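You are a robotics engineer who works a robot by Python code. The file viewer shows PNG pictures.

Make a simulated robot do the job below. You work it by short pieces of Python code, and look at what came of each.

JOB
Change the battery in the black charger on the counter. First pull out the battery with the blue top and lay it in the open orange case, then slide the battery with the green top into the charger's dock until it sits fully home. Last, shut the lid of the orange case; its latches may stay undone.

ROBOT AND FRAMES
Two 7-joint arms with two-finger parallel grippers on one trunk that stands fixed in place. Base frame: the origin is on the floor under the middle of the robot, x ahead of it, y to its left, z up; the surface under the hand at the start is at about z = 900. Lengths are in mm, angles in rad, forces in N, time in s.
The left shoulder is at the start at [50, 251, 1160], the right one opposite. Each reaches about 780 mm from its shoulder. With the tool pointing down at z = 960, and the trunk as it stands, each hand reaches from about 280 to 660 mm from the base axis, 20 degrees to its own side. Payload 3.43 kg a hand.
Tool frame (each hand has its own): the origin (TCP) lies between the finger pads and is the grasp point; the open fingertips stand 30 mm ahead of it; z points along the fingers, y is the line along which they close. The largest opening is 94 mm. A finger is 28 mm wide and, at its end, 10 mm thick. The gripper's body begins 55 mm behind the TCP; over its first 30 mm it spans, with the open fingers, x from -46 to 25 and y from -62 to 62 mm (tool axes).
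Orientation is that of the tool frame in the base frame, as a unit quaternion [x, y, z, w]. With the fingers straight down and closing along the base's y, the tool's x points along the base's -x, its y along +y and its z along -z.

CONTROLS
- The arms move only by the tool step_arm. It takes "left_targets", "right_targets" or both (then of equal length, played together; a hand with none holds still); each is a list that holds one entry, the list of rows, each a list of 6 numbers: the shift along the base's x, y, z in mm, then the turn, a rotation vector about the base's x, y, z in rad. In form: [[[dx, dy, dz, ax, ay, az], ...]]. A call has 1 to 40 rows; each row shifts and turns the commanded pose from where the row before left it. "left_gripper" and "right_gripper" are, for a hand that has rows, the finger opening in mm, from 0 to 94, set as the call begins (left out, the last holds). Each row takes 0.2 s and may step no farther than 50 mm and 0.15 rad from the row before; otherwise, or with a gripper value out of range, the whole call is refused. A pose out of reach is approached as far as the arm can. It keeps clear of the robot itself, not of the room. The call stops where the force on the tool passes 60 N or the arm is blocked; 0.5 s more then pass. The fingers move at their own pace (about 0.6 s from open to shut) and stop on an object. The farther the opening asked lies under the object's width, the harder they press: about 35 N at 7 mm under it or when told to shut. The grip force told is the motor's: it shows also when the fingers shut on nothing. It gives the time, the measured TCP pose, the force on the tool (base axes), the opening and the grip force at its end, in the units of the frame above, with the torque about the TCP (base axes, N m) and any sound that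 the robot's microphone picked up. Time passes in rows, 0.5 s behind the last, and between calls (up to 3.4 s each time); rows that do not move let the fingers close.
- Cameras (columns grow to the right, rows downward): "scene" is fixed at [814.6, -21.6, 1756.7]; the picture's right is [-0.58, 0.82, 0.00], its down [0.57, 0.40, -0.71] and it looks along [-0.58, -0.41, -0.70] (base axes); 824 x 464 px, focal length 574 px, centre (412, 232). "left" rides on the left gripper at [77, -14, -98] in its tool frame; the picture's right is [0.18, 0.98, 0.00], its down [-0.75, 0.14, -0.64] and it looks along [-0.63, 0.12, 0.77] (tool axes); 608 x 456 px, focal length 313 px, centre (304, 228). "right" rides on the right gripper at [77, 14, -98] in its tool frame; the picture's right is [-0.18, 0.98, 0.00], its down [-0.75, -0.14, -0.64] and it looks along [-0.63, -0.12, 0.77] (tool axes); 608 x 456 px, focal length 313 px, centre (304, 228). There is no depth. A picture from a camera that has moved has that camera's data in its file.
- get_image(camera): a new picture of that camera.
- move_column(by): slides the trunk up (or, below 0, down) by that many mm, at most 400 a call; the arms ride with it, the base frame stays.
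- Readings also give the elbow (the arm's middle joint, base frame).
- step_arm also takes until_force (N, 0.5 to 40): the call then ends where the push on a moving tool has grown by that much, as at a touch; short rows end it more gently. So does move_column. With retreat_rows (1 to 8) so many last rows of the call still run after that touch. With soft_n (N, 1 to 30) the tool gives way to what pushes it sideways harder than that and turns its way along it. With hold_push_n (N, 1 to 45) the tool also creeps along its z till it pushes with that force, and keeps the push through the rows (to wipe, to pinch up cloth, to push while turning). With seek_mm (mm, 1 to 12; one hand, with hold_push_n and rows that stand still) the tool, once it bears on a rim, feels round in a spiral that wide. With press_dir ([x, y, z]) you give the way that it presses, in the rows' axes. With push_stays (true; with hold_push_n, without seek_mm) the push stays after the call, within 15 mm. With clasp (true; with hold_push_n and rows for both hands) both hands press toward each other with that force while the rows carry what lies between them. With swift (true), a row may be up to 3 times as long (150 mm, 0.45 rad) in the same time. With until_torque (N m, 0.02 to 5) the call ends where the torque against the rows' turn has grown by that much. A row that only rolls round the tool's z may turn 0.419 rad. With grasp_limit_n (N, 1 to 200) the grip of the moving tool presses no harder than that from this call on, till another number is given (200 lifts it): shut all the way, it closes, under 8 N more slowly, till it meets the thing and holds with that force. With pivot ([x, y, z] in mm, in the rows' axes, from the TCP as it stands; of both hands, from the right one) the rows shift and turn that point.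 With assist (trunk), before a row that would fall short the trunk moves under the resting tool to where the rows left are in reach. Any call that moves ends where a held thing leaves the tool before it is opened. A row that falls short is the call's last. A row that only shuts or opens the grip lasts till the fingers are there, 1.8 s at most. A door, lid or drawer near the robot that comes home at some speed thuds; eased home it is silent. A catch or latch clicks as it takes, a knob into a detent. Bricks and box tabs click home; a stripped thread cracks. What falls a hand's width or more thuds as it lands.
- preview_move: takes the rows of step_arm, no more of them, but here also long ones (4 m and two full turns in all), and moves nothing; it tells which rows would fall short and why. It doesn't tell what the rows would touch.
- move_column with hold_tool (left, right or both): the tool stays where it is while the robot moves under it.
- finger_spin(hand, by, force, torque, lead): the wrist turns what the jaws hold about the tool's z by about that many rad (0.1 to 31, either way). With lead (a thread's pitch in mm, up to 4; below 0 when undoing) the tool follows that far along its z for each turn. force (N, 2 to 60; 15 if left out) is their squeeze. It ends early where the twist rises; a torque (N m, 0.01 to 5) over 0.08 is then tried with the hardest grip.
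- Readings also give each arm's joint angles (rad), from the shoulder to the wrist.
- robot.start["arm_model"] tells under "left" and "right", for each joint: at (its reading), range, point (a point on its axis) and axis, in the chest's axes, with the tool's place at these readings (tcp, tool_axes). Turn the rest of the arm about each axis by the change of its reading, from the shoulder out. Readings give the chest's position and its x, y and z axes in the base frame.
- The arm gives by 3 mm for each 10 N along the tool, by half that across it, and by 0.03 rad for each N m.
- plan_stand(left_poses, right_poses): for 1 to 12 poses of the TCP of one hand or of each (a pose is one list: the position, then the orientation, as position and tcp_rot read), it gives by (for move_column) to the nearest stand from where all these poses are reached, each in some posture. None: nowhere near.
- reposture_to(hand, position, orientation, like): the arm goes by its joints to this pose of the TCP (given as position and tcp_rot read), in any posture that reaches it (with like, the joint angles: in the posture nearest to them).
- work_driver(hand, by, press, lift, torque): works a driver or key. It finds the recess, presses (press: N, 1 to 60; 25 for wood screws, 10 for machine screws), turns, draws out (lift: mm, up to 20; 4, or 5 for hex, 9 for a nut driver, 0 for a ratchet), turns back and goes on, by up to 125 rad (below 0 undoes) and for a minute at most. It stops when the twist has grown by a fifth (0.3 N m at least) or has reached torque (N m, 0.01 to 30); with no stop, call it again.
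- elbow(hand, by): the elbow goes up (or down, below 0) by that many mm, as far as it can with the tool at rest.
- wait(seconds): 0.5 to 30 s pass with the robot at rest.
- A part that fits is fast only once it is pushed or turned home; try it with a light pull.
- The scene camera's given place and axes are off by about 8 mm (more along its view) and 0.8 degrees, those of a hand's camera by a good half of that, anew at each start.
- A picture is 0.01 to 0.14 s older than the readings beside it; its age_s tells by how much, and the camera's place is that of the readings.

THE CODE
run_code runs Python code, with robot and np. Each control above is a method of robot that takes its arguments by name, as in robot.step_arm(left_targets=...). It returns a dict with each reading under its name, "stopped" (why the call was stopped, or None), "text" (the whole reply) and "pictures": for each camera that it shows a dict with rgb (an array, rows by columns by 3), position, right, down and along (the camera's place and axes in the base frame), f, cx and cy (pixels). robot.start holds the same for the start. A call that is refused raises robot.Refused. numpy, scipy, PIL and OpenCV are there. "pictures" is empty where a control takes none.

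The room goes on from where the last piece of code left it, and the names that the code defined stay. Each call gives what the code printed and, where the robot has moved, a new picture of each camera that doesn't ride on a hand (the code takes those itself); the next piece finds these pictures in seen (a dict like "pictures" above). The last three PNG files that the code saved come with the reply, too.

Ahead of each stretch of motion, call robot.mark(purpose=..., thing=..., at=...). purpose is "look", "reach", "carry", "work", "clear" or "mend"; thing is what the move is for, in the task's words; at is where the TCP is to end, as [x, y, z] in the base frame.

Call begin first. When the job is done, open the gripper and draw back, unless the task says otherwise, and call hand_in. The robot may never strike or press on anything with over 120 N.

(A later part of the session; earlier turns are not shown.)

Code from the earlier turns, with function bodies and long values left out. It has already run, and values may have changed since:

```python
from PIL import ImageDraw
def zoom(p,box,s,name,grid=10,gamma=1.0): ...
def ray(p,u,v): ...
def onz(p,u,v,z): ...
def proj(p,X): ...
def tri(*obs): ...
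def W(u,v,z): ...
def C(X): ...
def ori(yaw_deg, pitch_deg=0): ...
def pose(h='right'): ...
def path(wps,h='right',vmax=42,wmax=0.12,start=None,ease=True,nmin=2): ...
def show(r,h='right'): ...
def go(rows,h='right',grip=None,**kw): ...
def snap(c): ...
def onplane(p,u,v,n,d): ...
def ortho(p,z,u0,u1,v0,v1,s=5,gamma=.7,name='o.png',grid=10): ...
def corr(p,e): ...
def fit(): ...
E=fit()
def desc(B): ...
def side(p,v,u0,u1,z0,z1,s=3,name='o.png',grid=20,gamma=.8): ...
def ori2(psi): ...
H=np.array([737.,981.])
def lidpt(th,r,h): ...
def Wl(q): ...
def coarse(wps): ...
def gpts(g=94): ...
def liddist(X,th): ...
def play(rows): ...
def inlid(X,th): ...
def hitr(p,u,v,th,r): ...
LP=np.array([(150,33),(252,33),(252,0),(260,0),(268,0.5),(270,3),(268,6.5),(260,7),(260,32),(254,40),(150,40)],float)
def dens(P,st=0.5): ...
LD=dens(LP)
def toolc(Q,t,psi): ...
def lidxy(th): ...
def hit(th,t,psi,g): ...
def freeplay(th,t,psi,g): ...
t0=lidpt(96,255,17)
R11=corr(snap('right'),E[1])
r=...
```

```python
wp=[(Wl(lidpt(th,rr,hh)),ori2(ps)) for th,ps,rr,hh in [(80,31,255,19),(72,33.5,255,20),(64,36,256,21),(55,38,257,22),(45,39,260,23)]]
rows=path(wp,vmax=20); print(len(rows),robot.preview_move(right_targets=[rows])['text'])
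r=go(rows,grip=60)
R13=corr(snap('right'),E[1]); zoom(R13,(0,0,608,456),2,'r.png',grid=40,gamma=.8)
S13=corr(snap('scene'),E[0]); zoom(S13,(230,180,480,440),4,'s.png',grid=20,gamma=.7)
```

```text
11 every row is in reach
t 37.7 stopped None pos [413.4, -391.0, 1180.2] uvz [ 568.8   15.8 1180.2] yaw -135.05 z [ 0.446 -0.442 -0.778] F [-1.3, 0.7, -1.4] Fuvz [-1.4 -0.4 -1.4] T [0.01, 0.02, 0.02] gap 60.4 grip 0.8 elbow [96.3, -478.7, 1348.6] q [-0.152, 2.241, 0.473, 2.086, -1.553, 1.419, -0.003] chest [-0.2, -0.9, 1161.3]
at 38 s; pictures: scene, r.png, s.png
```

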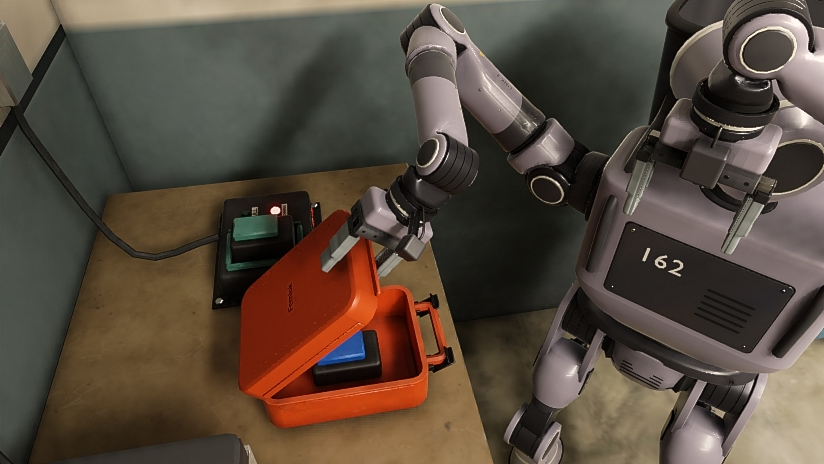

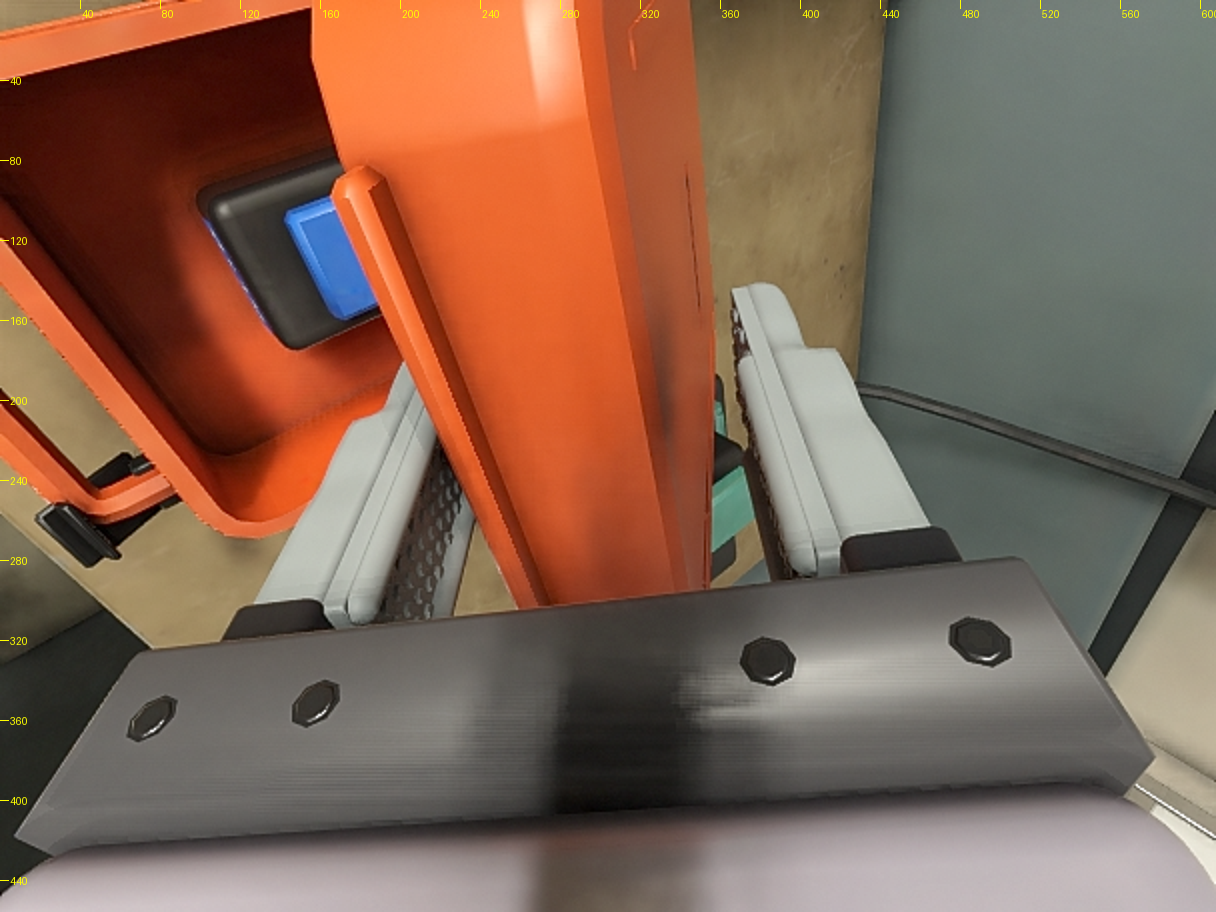

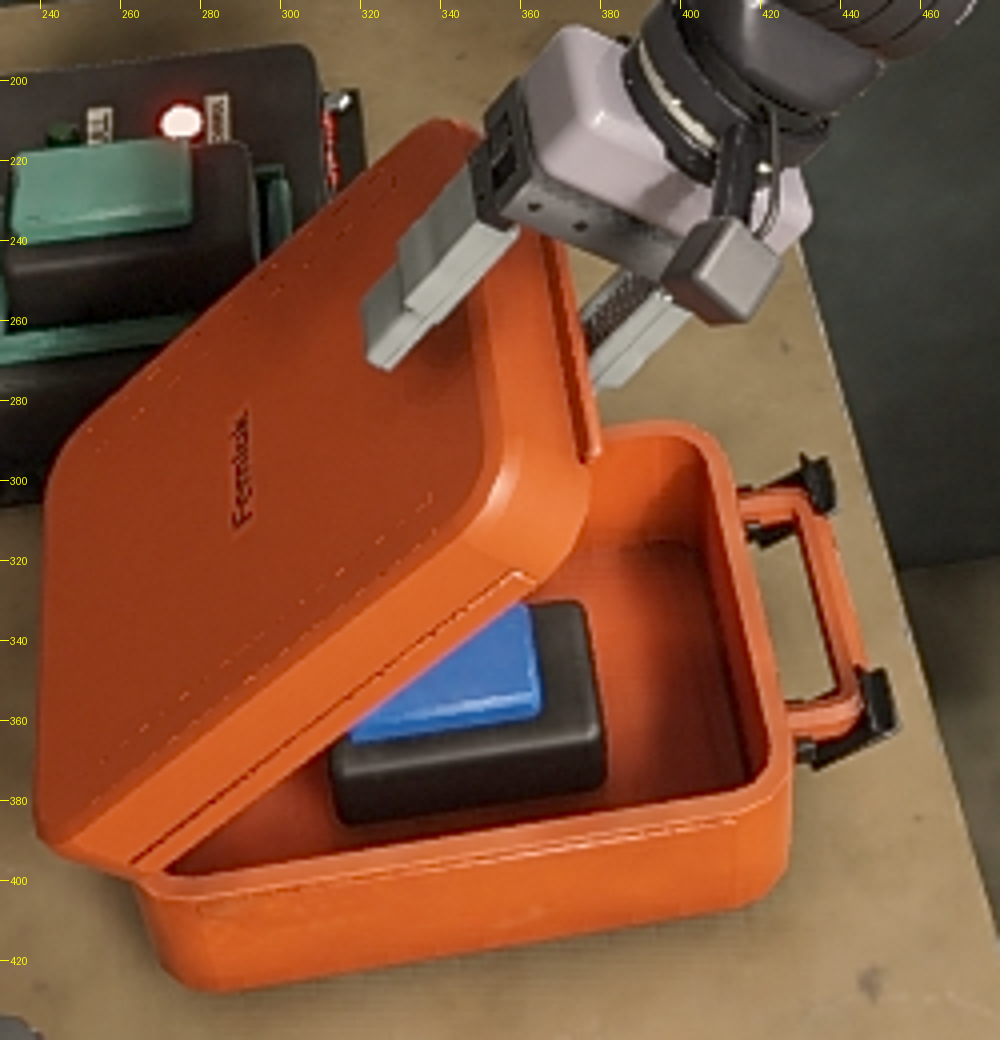

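```python
def sup(th,s,ps=39,g=94):
    a=np.radians(ps); y=np.array([np.cos(a),np.sin(a)]); z=np.array([np.sin(a),-np.cos(a)])
    return lidpt(th,269,1)+s*z+g/2*y-30*z
for th,s,g in [(38,34,80),(30,32,94),(20,28,94),(10,23,94)]:
    t=sup(th,s,g=g); print(th,t.round(1),freeplay(th+1,t,39,g))
wp=[(Wl(sup(th,s,g=g)),ori2(39)) for th,s,g in [(38,35,80),(30,32,94),(20,28,94),(10,23,94)]]
rows=path(wp,vmax=17); pv=robot.preview_move(right_targets=[rows])['text']; print(len(rows),pv)
assert 'every row' in pv
r=go(rows,grip=94)
R14=corr(snap('right'),E[1]); zoom(R14,(0,0,608,456),2,'r.png',grid=40,gamma=.8)
S14=corr(snap('scene'),E[0]); zoom(S14,(230,220,500,440),4,'s.png',grid=20,gamma=.7)
```

```text
38 [ 559.2 1169.5] (38.1, 46.0, 'overlap low', np.float64(33.0))
30 [ 542.3 1144.4] (30.1, 40.1, 'overlap low', np.float64(31.1))
20 [ 519.8 1105.1] (20.0, 27.8, 'overlap low', np.float64(26.9))
10 [ 504.4 1063.7] (10.0, 15.0, 'overlap low', np.float64(21.9))
10 every row is in reach
t 40.1 stopped None pos [366.7, -345.9, 1063.8] uvz [ 503.9   14.7 1063.8] yaw -134.93 z [ 0.447 -0.441 -0.778] F [-1.6, 1.3, -2.5] Fuvz [-2.1 -0.2 -2.5] T [0.01, -0.02, -0.05] gap 93.8 grip 0.1 elbow [135.3, -472.0, 1346.2] q [-0.337, 2.278, 0.407, 2.445, -1.808, 1.319, 0.499] chest [-0.2, -1.0, 1161.3]
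at 40 s; pictures: scene, r.png, s.png
```

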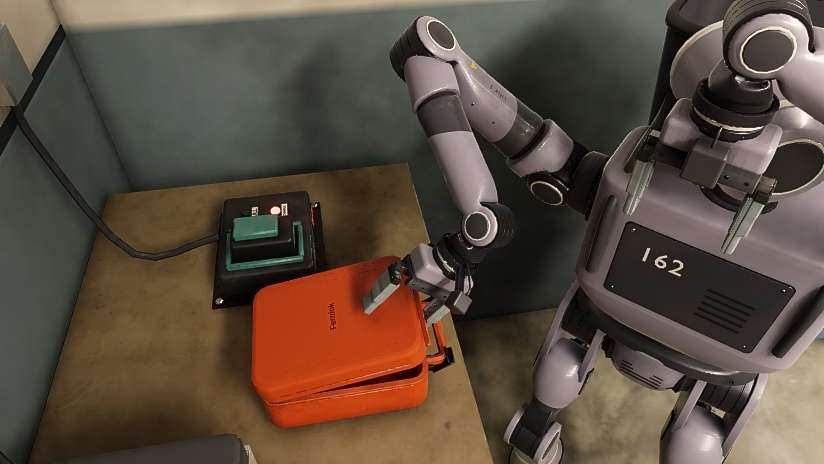

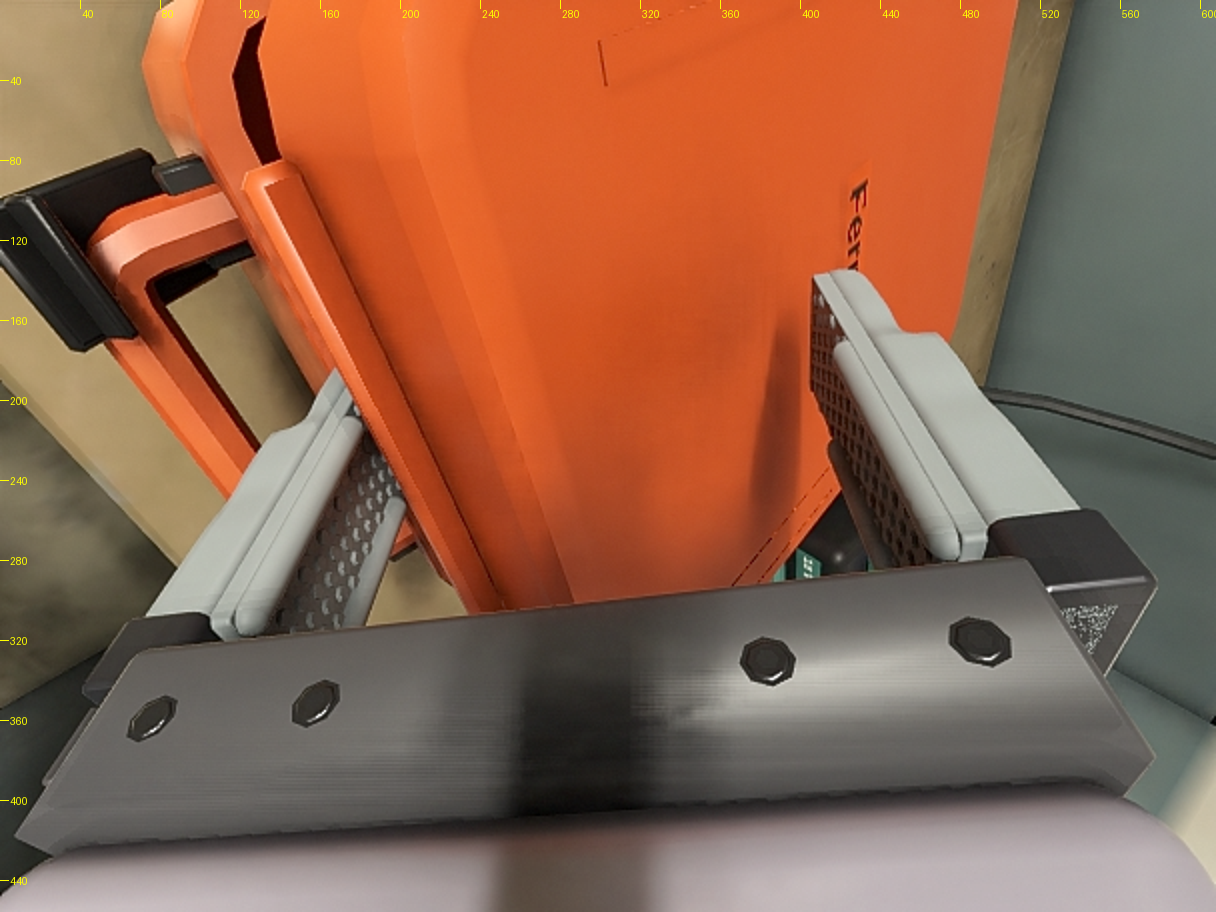

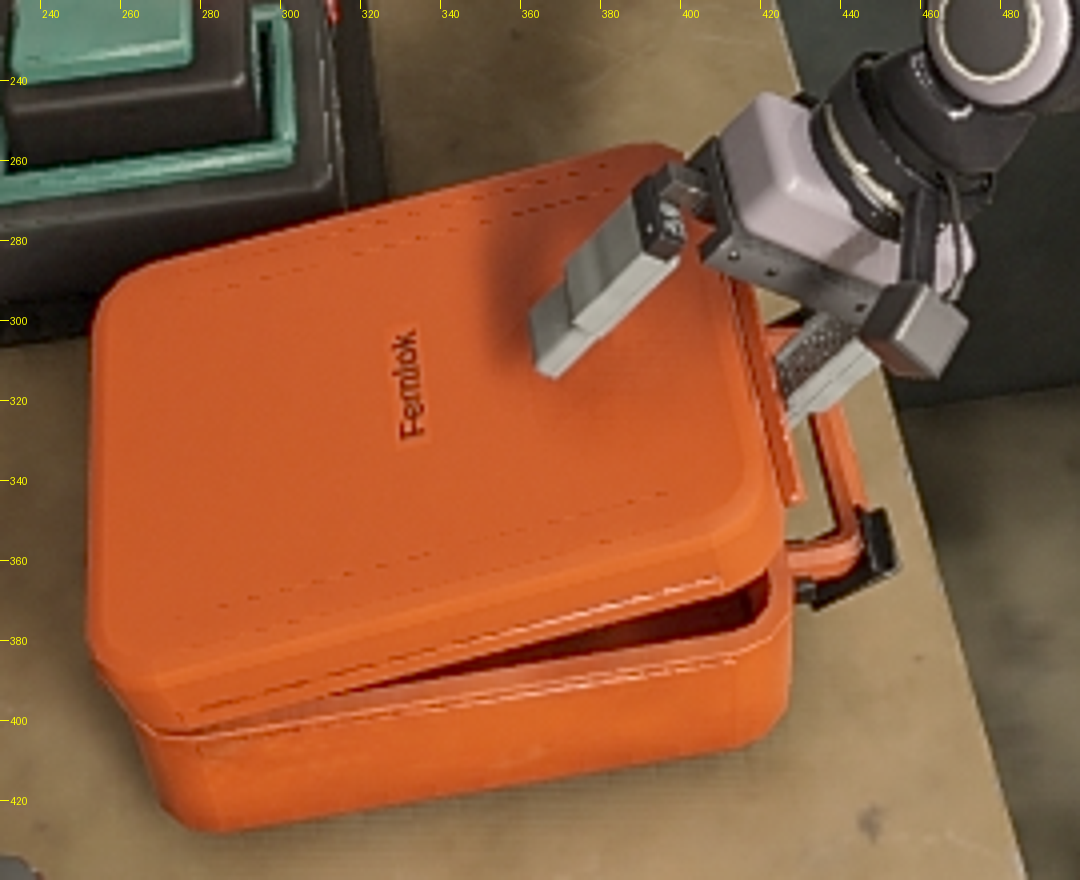

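```python
X,e=tri((R14,135,88),(S14,429,344.3)); print(C(X),e, lidpt(10,268,3))
p,R_=pose(); print('lip in tool',R_.inv().apply(X-p).round(1))
im=zoom(R14,(40,60,260,310),5,None or 'r.png',grid=10,gamma=.9)
d=ImageDraw.Draw(im)
def ln(A,B,col):
    a=(proj(R14,A)-[40,60])*5;b=(proj(R14,B)-[40,60])*5; d.line([tuple(a),tuple(b)],fill=col,width=1)
q=lidpt(10,270,3); ln(W(q[0],72,q[1]),W(q[0],-20,q[1]),(0,255,0))
ln(W(477,72,981),W(477,-20,981),(0,255,255)); ln(W(477,72,905),W(477,-20,905),(0,0,255))
ln(W(448,50,970),W(448,-20,970),(255,255,255))
im.save('r.png')
zoom(S14,(400,290,470,390),10,'s.png',grid=10,gamma=.7)
for th,s in [(7,18),(5,14),(3,11),(1.5,9),(0,8),(-1,7)]:
    t=sup(th,s); a=np.radians(39); T=lidpt(th,269,1)+s*np.array([np.sin(a),-np.cos(a)])
    print(th,t.round(1),'tip',T.round(1),freeplay(max(th,0)+.5,t,39,94))
```

```text
[ 476.2   71.8 1037.3] [0.5, 0.5] [ 473.59246673 1030.49213487]
lip in tool [ 57.2 -38.2   3.4]
7 [ 499.1 1053.7] tip [ 481.5 1000.8] (7.0, 11.8, 'overlap low', np.float64(16.9))
5 [ 495.6 1047.5] tip [477.9 994.6] (4.9, 9.8, 'overlap low', np.float64(12.6))
3 [ 493.  1040.4] tip [475.3 987.5] (2.9, 7.6, 'overlap low', np.float64(9.6))
1.5 [ 491.4 1034.9] tip [473.8 982. ] (1.4, 6.0, 'overlap low', np.float64(7.6))
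0 [ 490.7 1028.7] tip [473.  975.8] (-0.1, 4.1, 'overlap low', np.float64(6.6))
-1 [ 490.1 1024.8] tip [472.4 971.9] (-0.1, 3.0, 'overlap low', np.float64(9.3))
at 40 s; pictures: r.png, s.png
```

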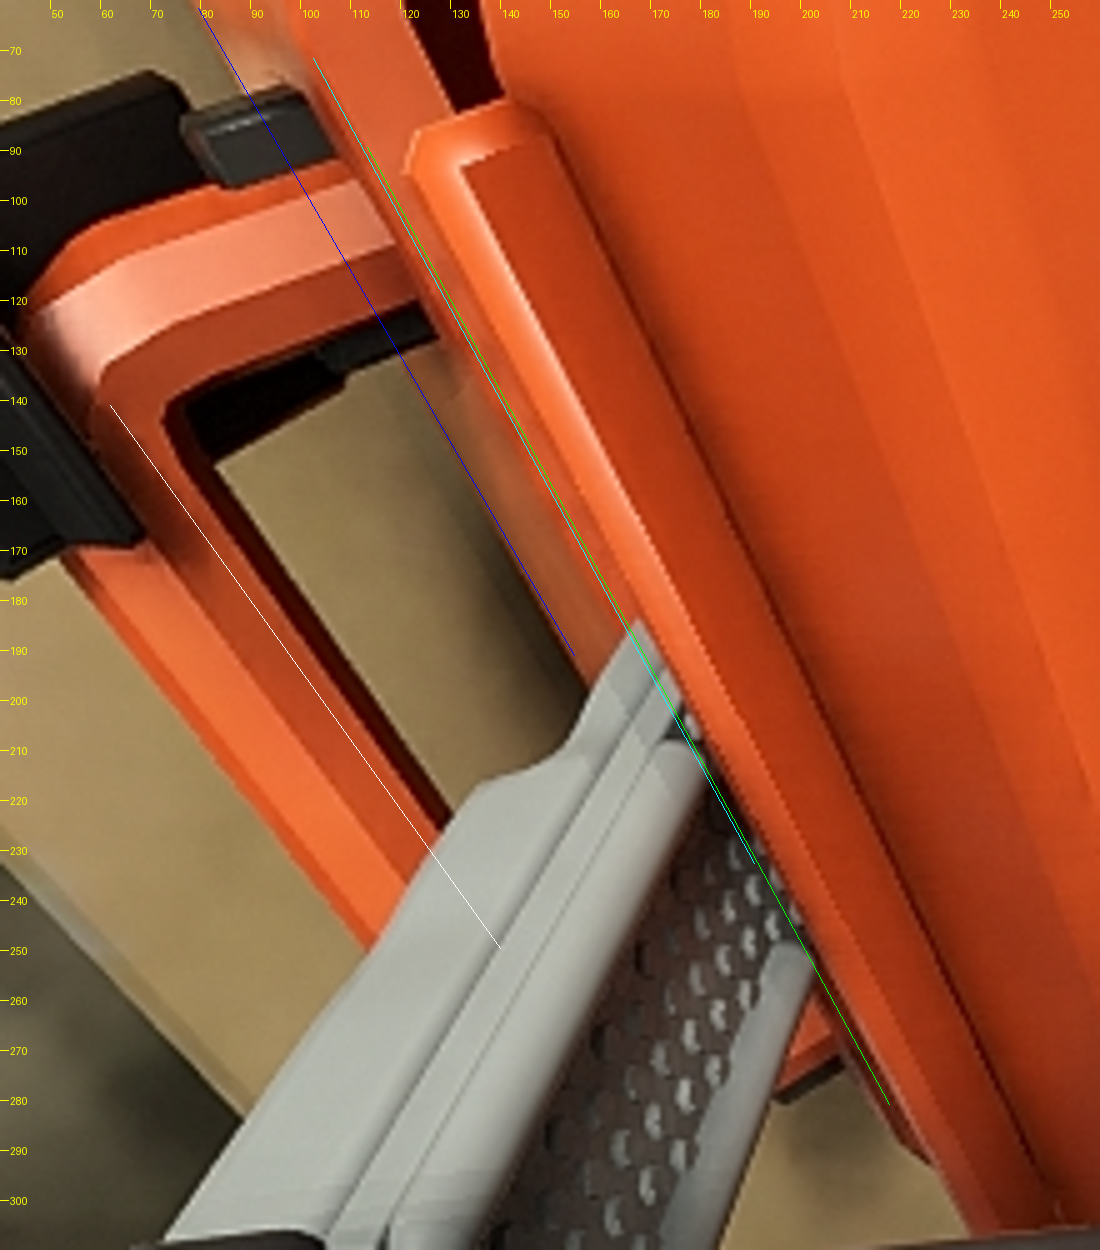

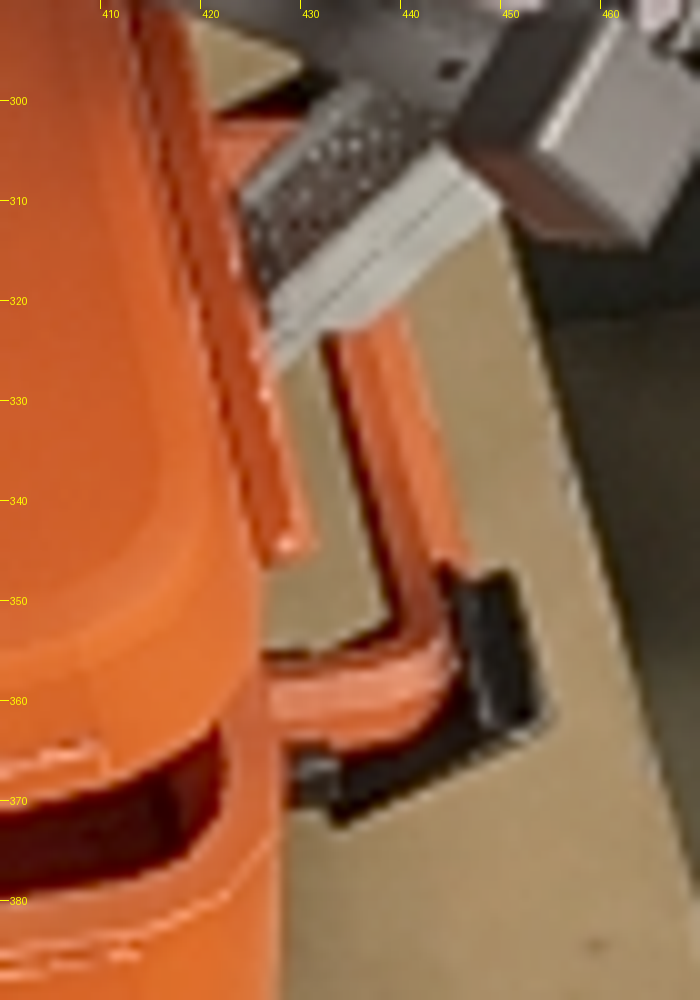

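```python
wp=[(Wl(sup(th,s)+[0.3,0]),ori2(39)) for th,s in [(7,18),(5,14),(3,11),(1.5,9),(0,8),(-0.6,7.3)]]
rows=path(wp,vmax=4.6,ease=False); pv=robot.preview_move(right_targets=[rows])['text']; print(len(rows),pv)
assert 'every row' in pv
r=go(rows,until_force=7); print(r['text'])
R15=corr(snap('right'),E[1]); zoom(R15,(0,0,608,456),2,'r.png',grid=40,gamma=.8)
S15=corr(snap('scene'),E[0]); zoom(S15,(230,220,500,440),4,'s.png',grid=20,gamma=.7)
```

```text
9 every row is in reach
t 42.4 stopped None pos [358.7, -337.4, 1026.2] uvz [ 492.2   15.1 1026.2] yaw -134.86 z [ 0.446 -0.443 -0.778] F [-1.0, 1.7, -1.8] Fuvz [-1.9  0.5 -1.8] T [0.05, -0.04, 0.0] gap 93.8 grip 0.1 elbow [162.1, -465.7, 1339.2] q [-0.475, 2.32, 0.403, 2.499, -1.934, 1.302, 0.674] chest [-0.2, -1.0, 1161.3]
time_s: 42.4
left_position: [275.5, -42.0, 1358.0]
left_tcp_rot: [0.0, 1.0, 0.0, 0.0]
left_force: [0.4, 0.6, -0.9]
left_wrist_torque: [0.03, 0.01, 0.02]
left_finger_gap: 94.0
left_gripper_force: 0.0
left_joint angles: [2.585, -0.101, -1.524, 0.981, -0.625, 2.004, -1.81]
left_elbow: [203.5, 199.7, 1414.3]
right_position: [358.7, -337.4, 1026.2]
right_tcp_rot: [0.871, 0.362, 0.128, 0.308]
right_force: [-1.0, 1.7, -1.8]
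right_wrist_torque: [0.05, -0.04, 0.0]
right_finger_gap: 93.8
right_gripper_force: 0.1
right_joint angles: [-0.475, 2.32, 0.403, 2.499, -1.934, 1.302, 0.674]
right_elbow: [162.1, -465.7, 1339.2]
right joints allow a turn about the tool's z of: [2.443, -3.665]
trunk travel left (down, up): [-377.0, 55.0]
chest position: [-0.2, -1.0, 1161.3]
chest axes: [[1.0, 0.0, 0.0], [0.0, 1.0, 0.0], [0.0, 0.0, 1.0]]
at 42 s; pictures: scene, r.png, s.png
```

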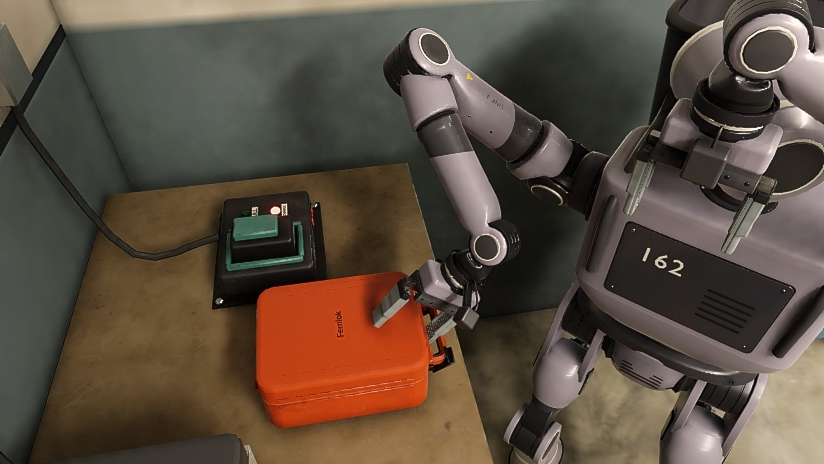

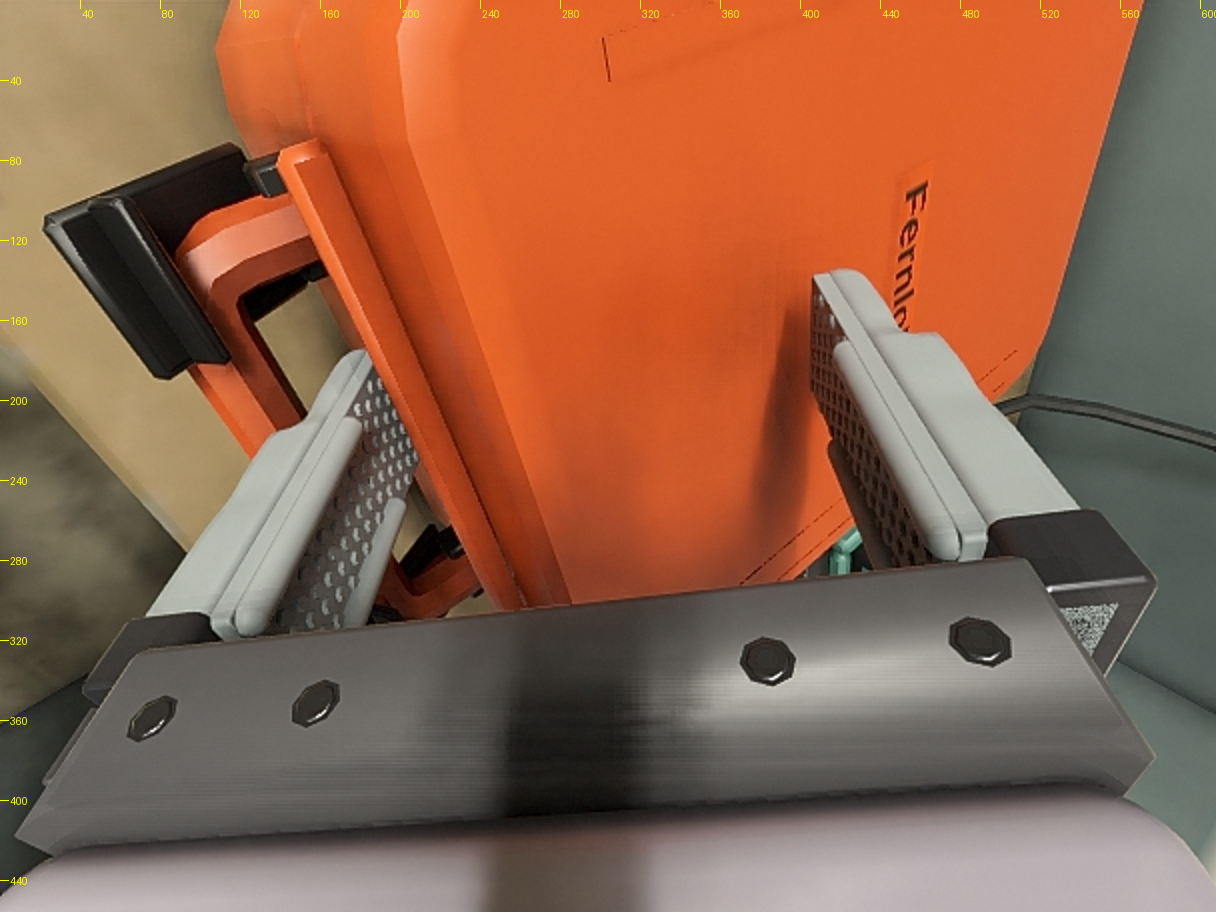

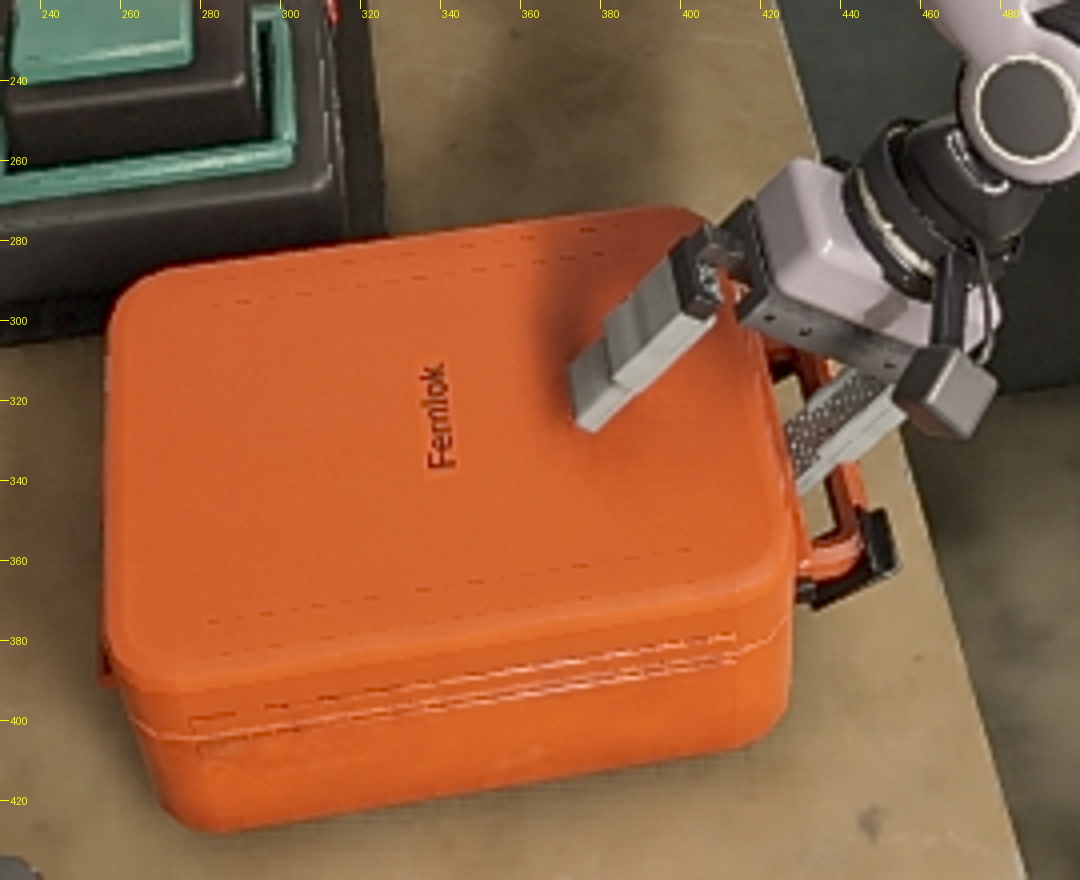

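```python
def fromtip(T,ps,g=94):
    a=np.radians(ps); y=np.array([np.cos(a),np.sin(a)]); z=np.array([np.sin(a),-np.cos(a)])
    return (Wl(np.array(T)+g/2*y-30*z),ori2(ps))
w1=[fromtip((470,972),37.8),fromtip((465,973),36.5)]
rows1=path(w1,vmax=2.2,ease=False)
w2=[fromtip((462,986),34),fromtip((459,1025),26),fromtip((455,1120),12)]
rows2=path(w2,vmax=30,start=w1[-1])
rows=rows1+rows2
pv=robot.preview_move(right_targets=[rows])['text']; print(len(rows1),len(rows2),pv)
for p_,R_ in play(rows): print(C(p_+R_.apply([0,-47,30])),C(p_+R_.apply([0,47,30])))
assert 'every row' in pv
robot.mark(purpose='clear',thing='lid of the orange case',at=[float(x) for x in w2[-1][0]])
r=go(rows); print(r['text'])
R16=corr(snap('right'),E[1]); zoom(R16,(0,0,608,456),2,'r.png',grid=40,gamma=.8)
S16=corr(snap('scene'),E[0]); zoom(S16,(200,180,480,440),4,'s.png',grid=20,gamma=.7)
side(S16,100,440,780,880,1080,s=4)
```

```text
4 7 every row is in reach
[472.5  15.  972.3] [ 546.1   15.1 1030.8]
[470.  15. 972.] [ 544.3   15.  1029.6]
[467.5  15.  972.3] [ 542.4   15.  1029.1]
[465.  15. 973.] [ 540.6   15.  1028.9]
[462.4  15.  983.9] [ 539.9   15.  1037. ]
[ 460.    15.  1004.5] [ 541.3   15.  1051.6]
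[ 458.6   15.  1032.3] [ 543.9   15.  1071.6]
[ 457.1   15.  1060.2] [ 545.4   15.  1092.5]
[ 455.9   15.  1088.2] [ 546.3   15.  1114. ]
[ 455.3   15.  1109. ] [ 546.8   15.  1130.5]
[ 455.   15. 1120.] [ 546.9   15.  1139.5]
t 45.1 stopped None pos [359.8, -339.4, 1162.3] uvz [ 494.4   14.4 1162.3] yaw -135.03 z [ 0.146 -0.155 -0.977] F [-0.1, 1.4, -0.5] Fuvz [-1.1  0.9 -0.5] T [-0.01, 0.0, -0.02] gap 93.8 grip 0.0 elbow [99.1, -483.3, 1338.5] q [-0.188, 2.211, 0.567, 2.03, -1.084, 1.534, -0.082] chest [-0.2, -1.1, 1161.3]
time_s: 45.1
left_position: [275.5, -42.1, 1358.0]
left_tcp_rot: [0.0, 1.0, 0.0, 0.0]
left_force: [-0.9, 0.7, -0.4]
left_wrist_torque: [0.0, 0.0, -0.04]
left_finger_gap: 94.0
left_gripper_force: 0.1
left_joint angles: [2.585, -0.101, -1.524, 0.981, -0.627, 2.004, -1.808]
left_elbow: [203.5, 199.7, 1414.3]
right_position: [359.8, -339.4, 1162.3]
right_tcp_rot: [0.919, 0.38, 0.038, 0.1]
right_force: [-0.1, 1.4, -0.5]
right_wrist_torque: [-0.01, 0.0, -0.02]
right_finger_gap: 93.8
right_gripper_force: 0.0
right_joint angles: [-0.188, 2.211, 0.567, 2.03, -1.084, 1.534, -0.082]
right_elbow: [99.1, -483.3, 1338.5]
right joints allow a turn about the tool's z of: [3.316, -2.967]
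trunk travel left (down, up): [-377.0, 55.0]
chest position: [-0.2, -1.1, 1161.3]
chest axes: [[1.0, 0.0, 0.0], [0.0, 1.0, 0.0001], [0.0, -0.0001, 1.0]]
at 45 s; pictures: scene, r.png, s.png, o.png
```

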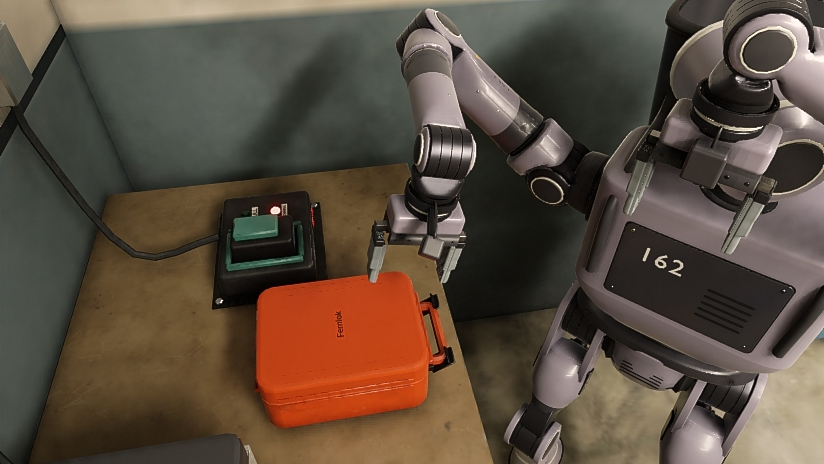

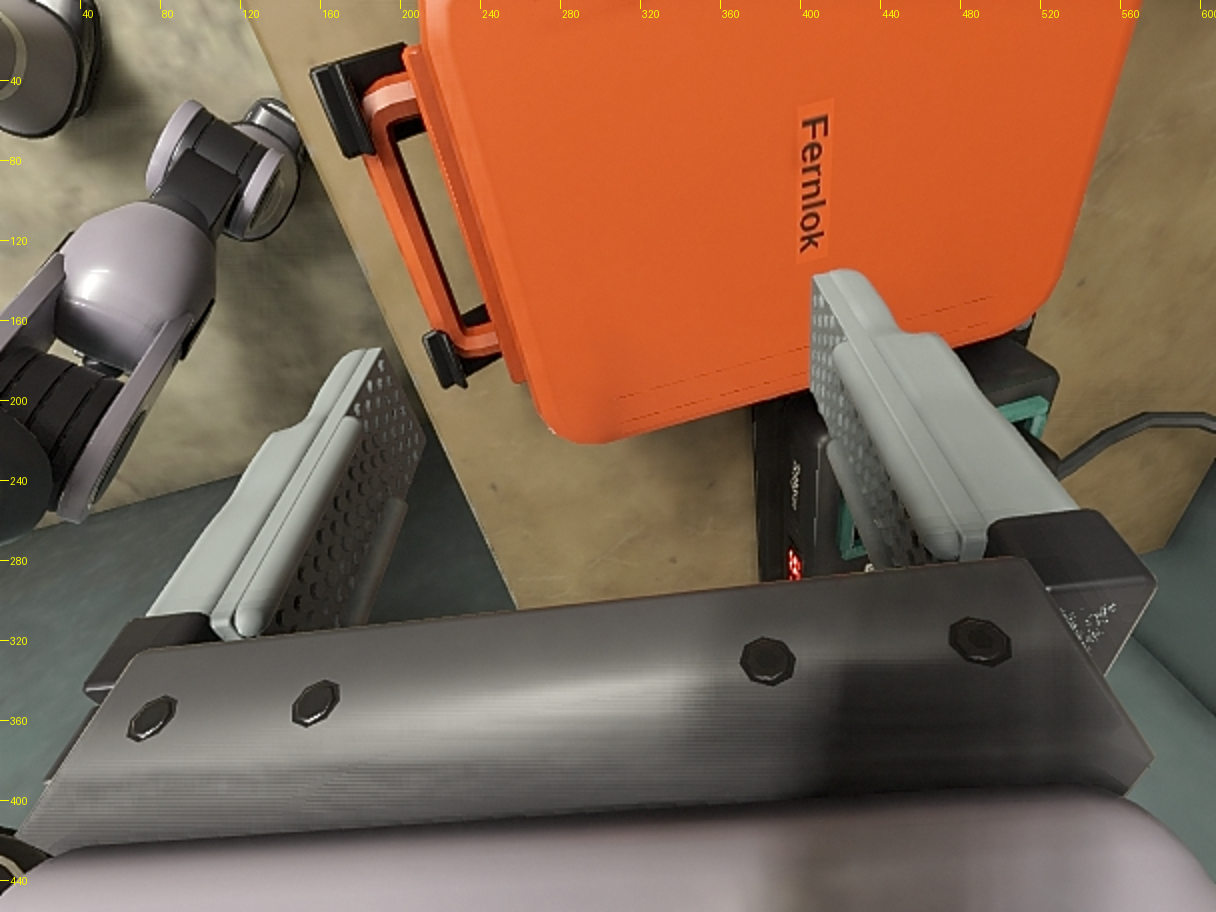

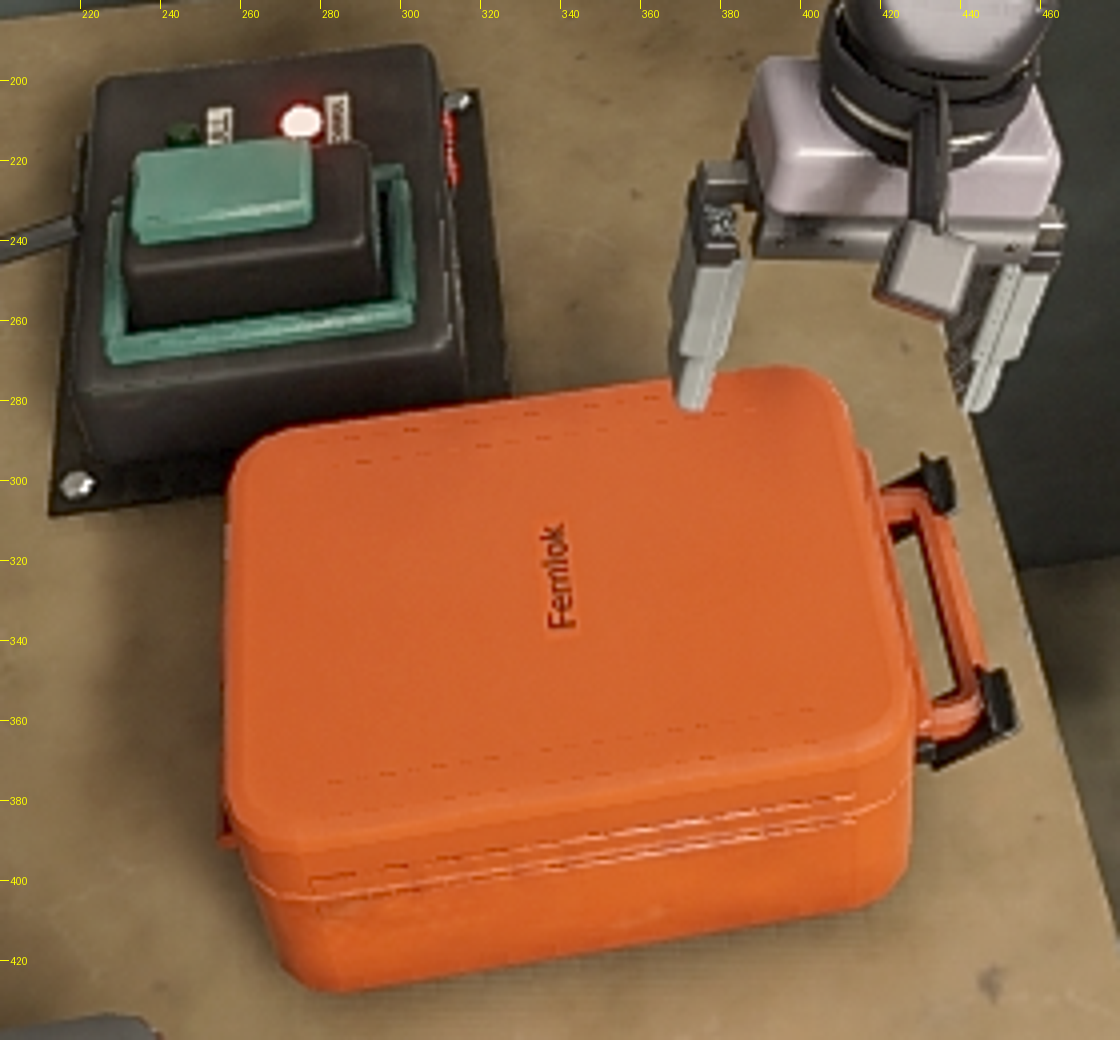

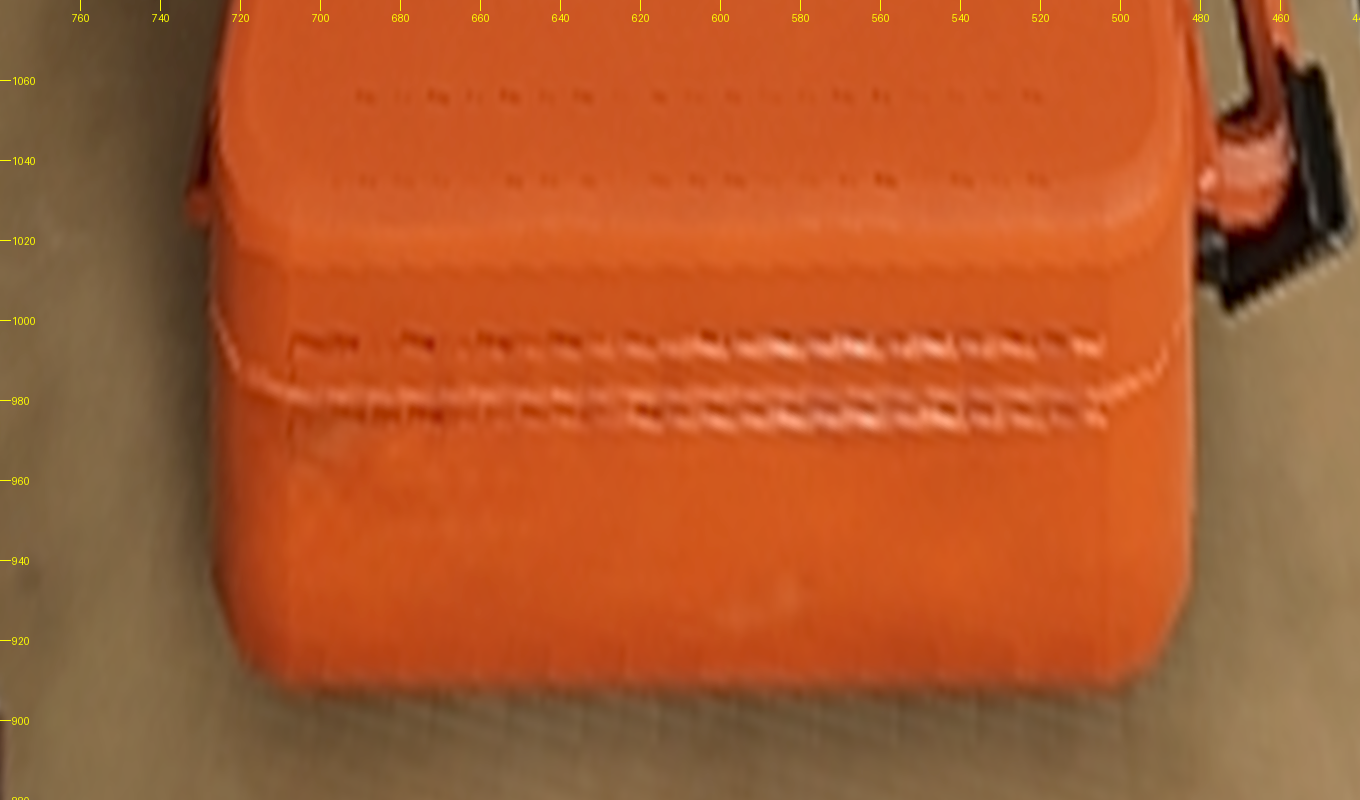

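Request:
hand_in()

```text
Handed in.
```

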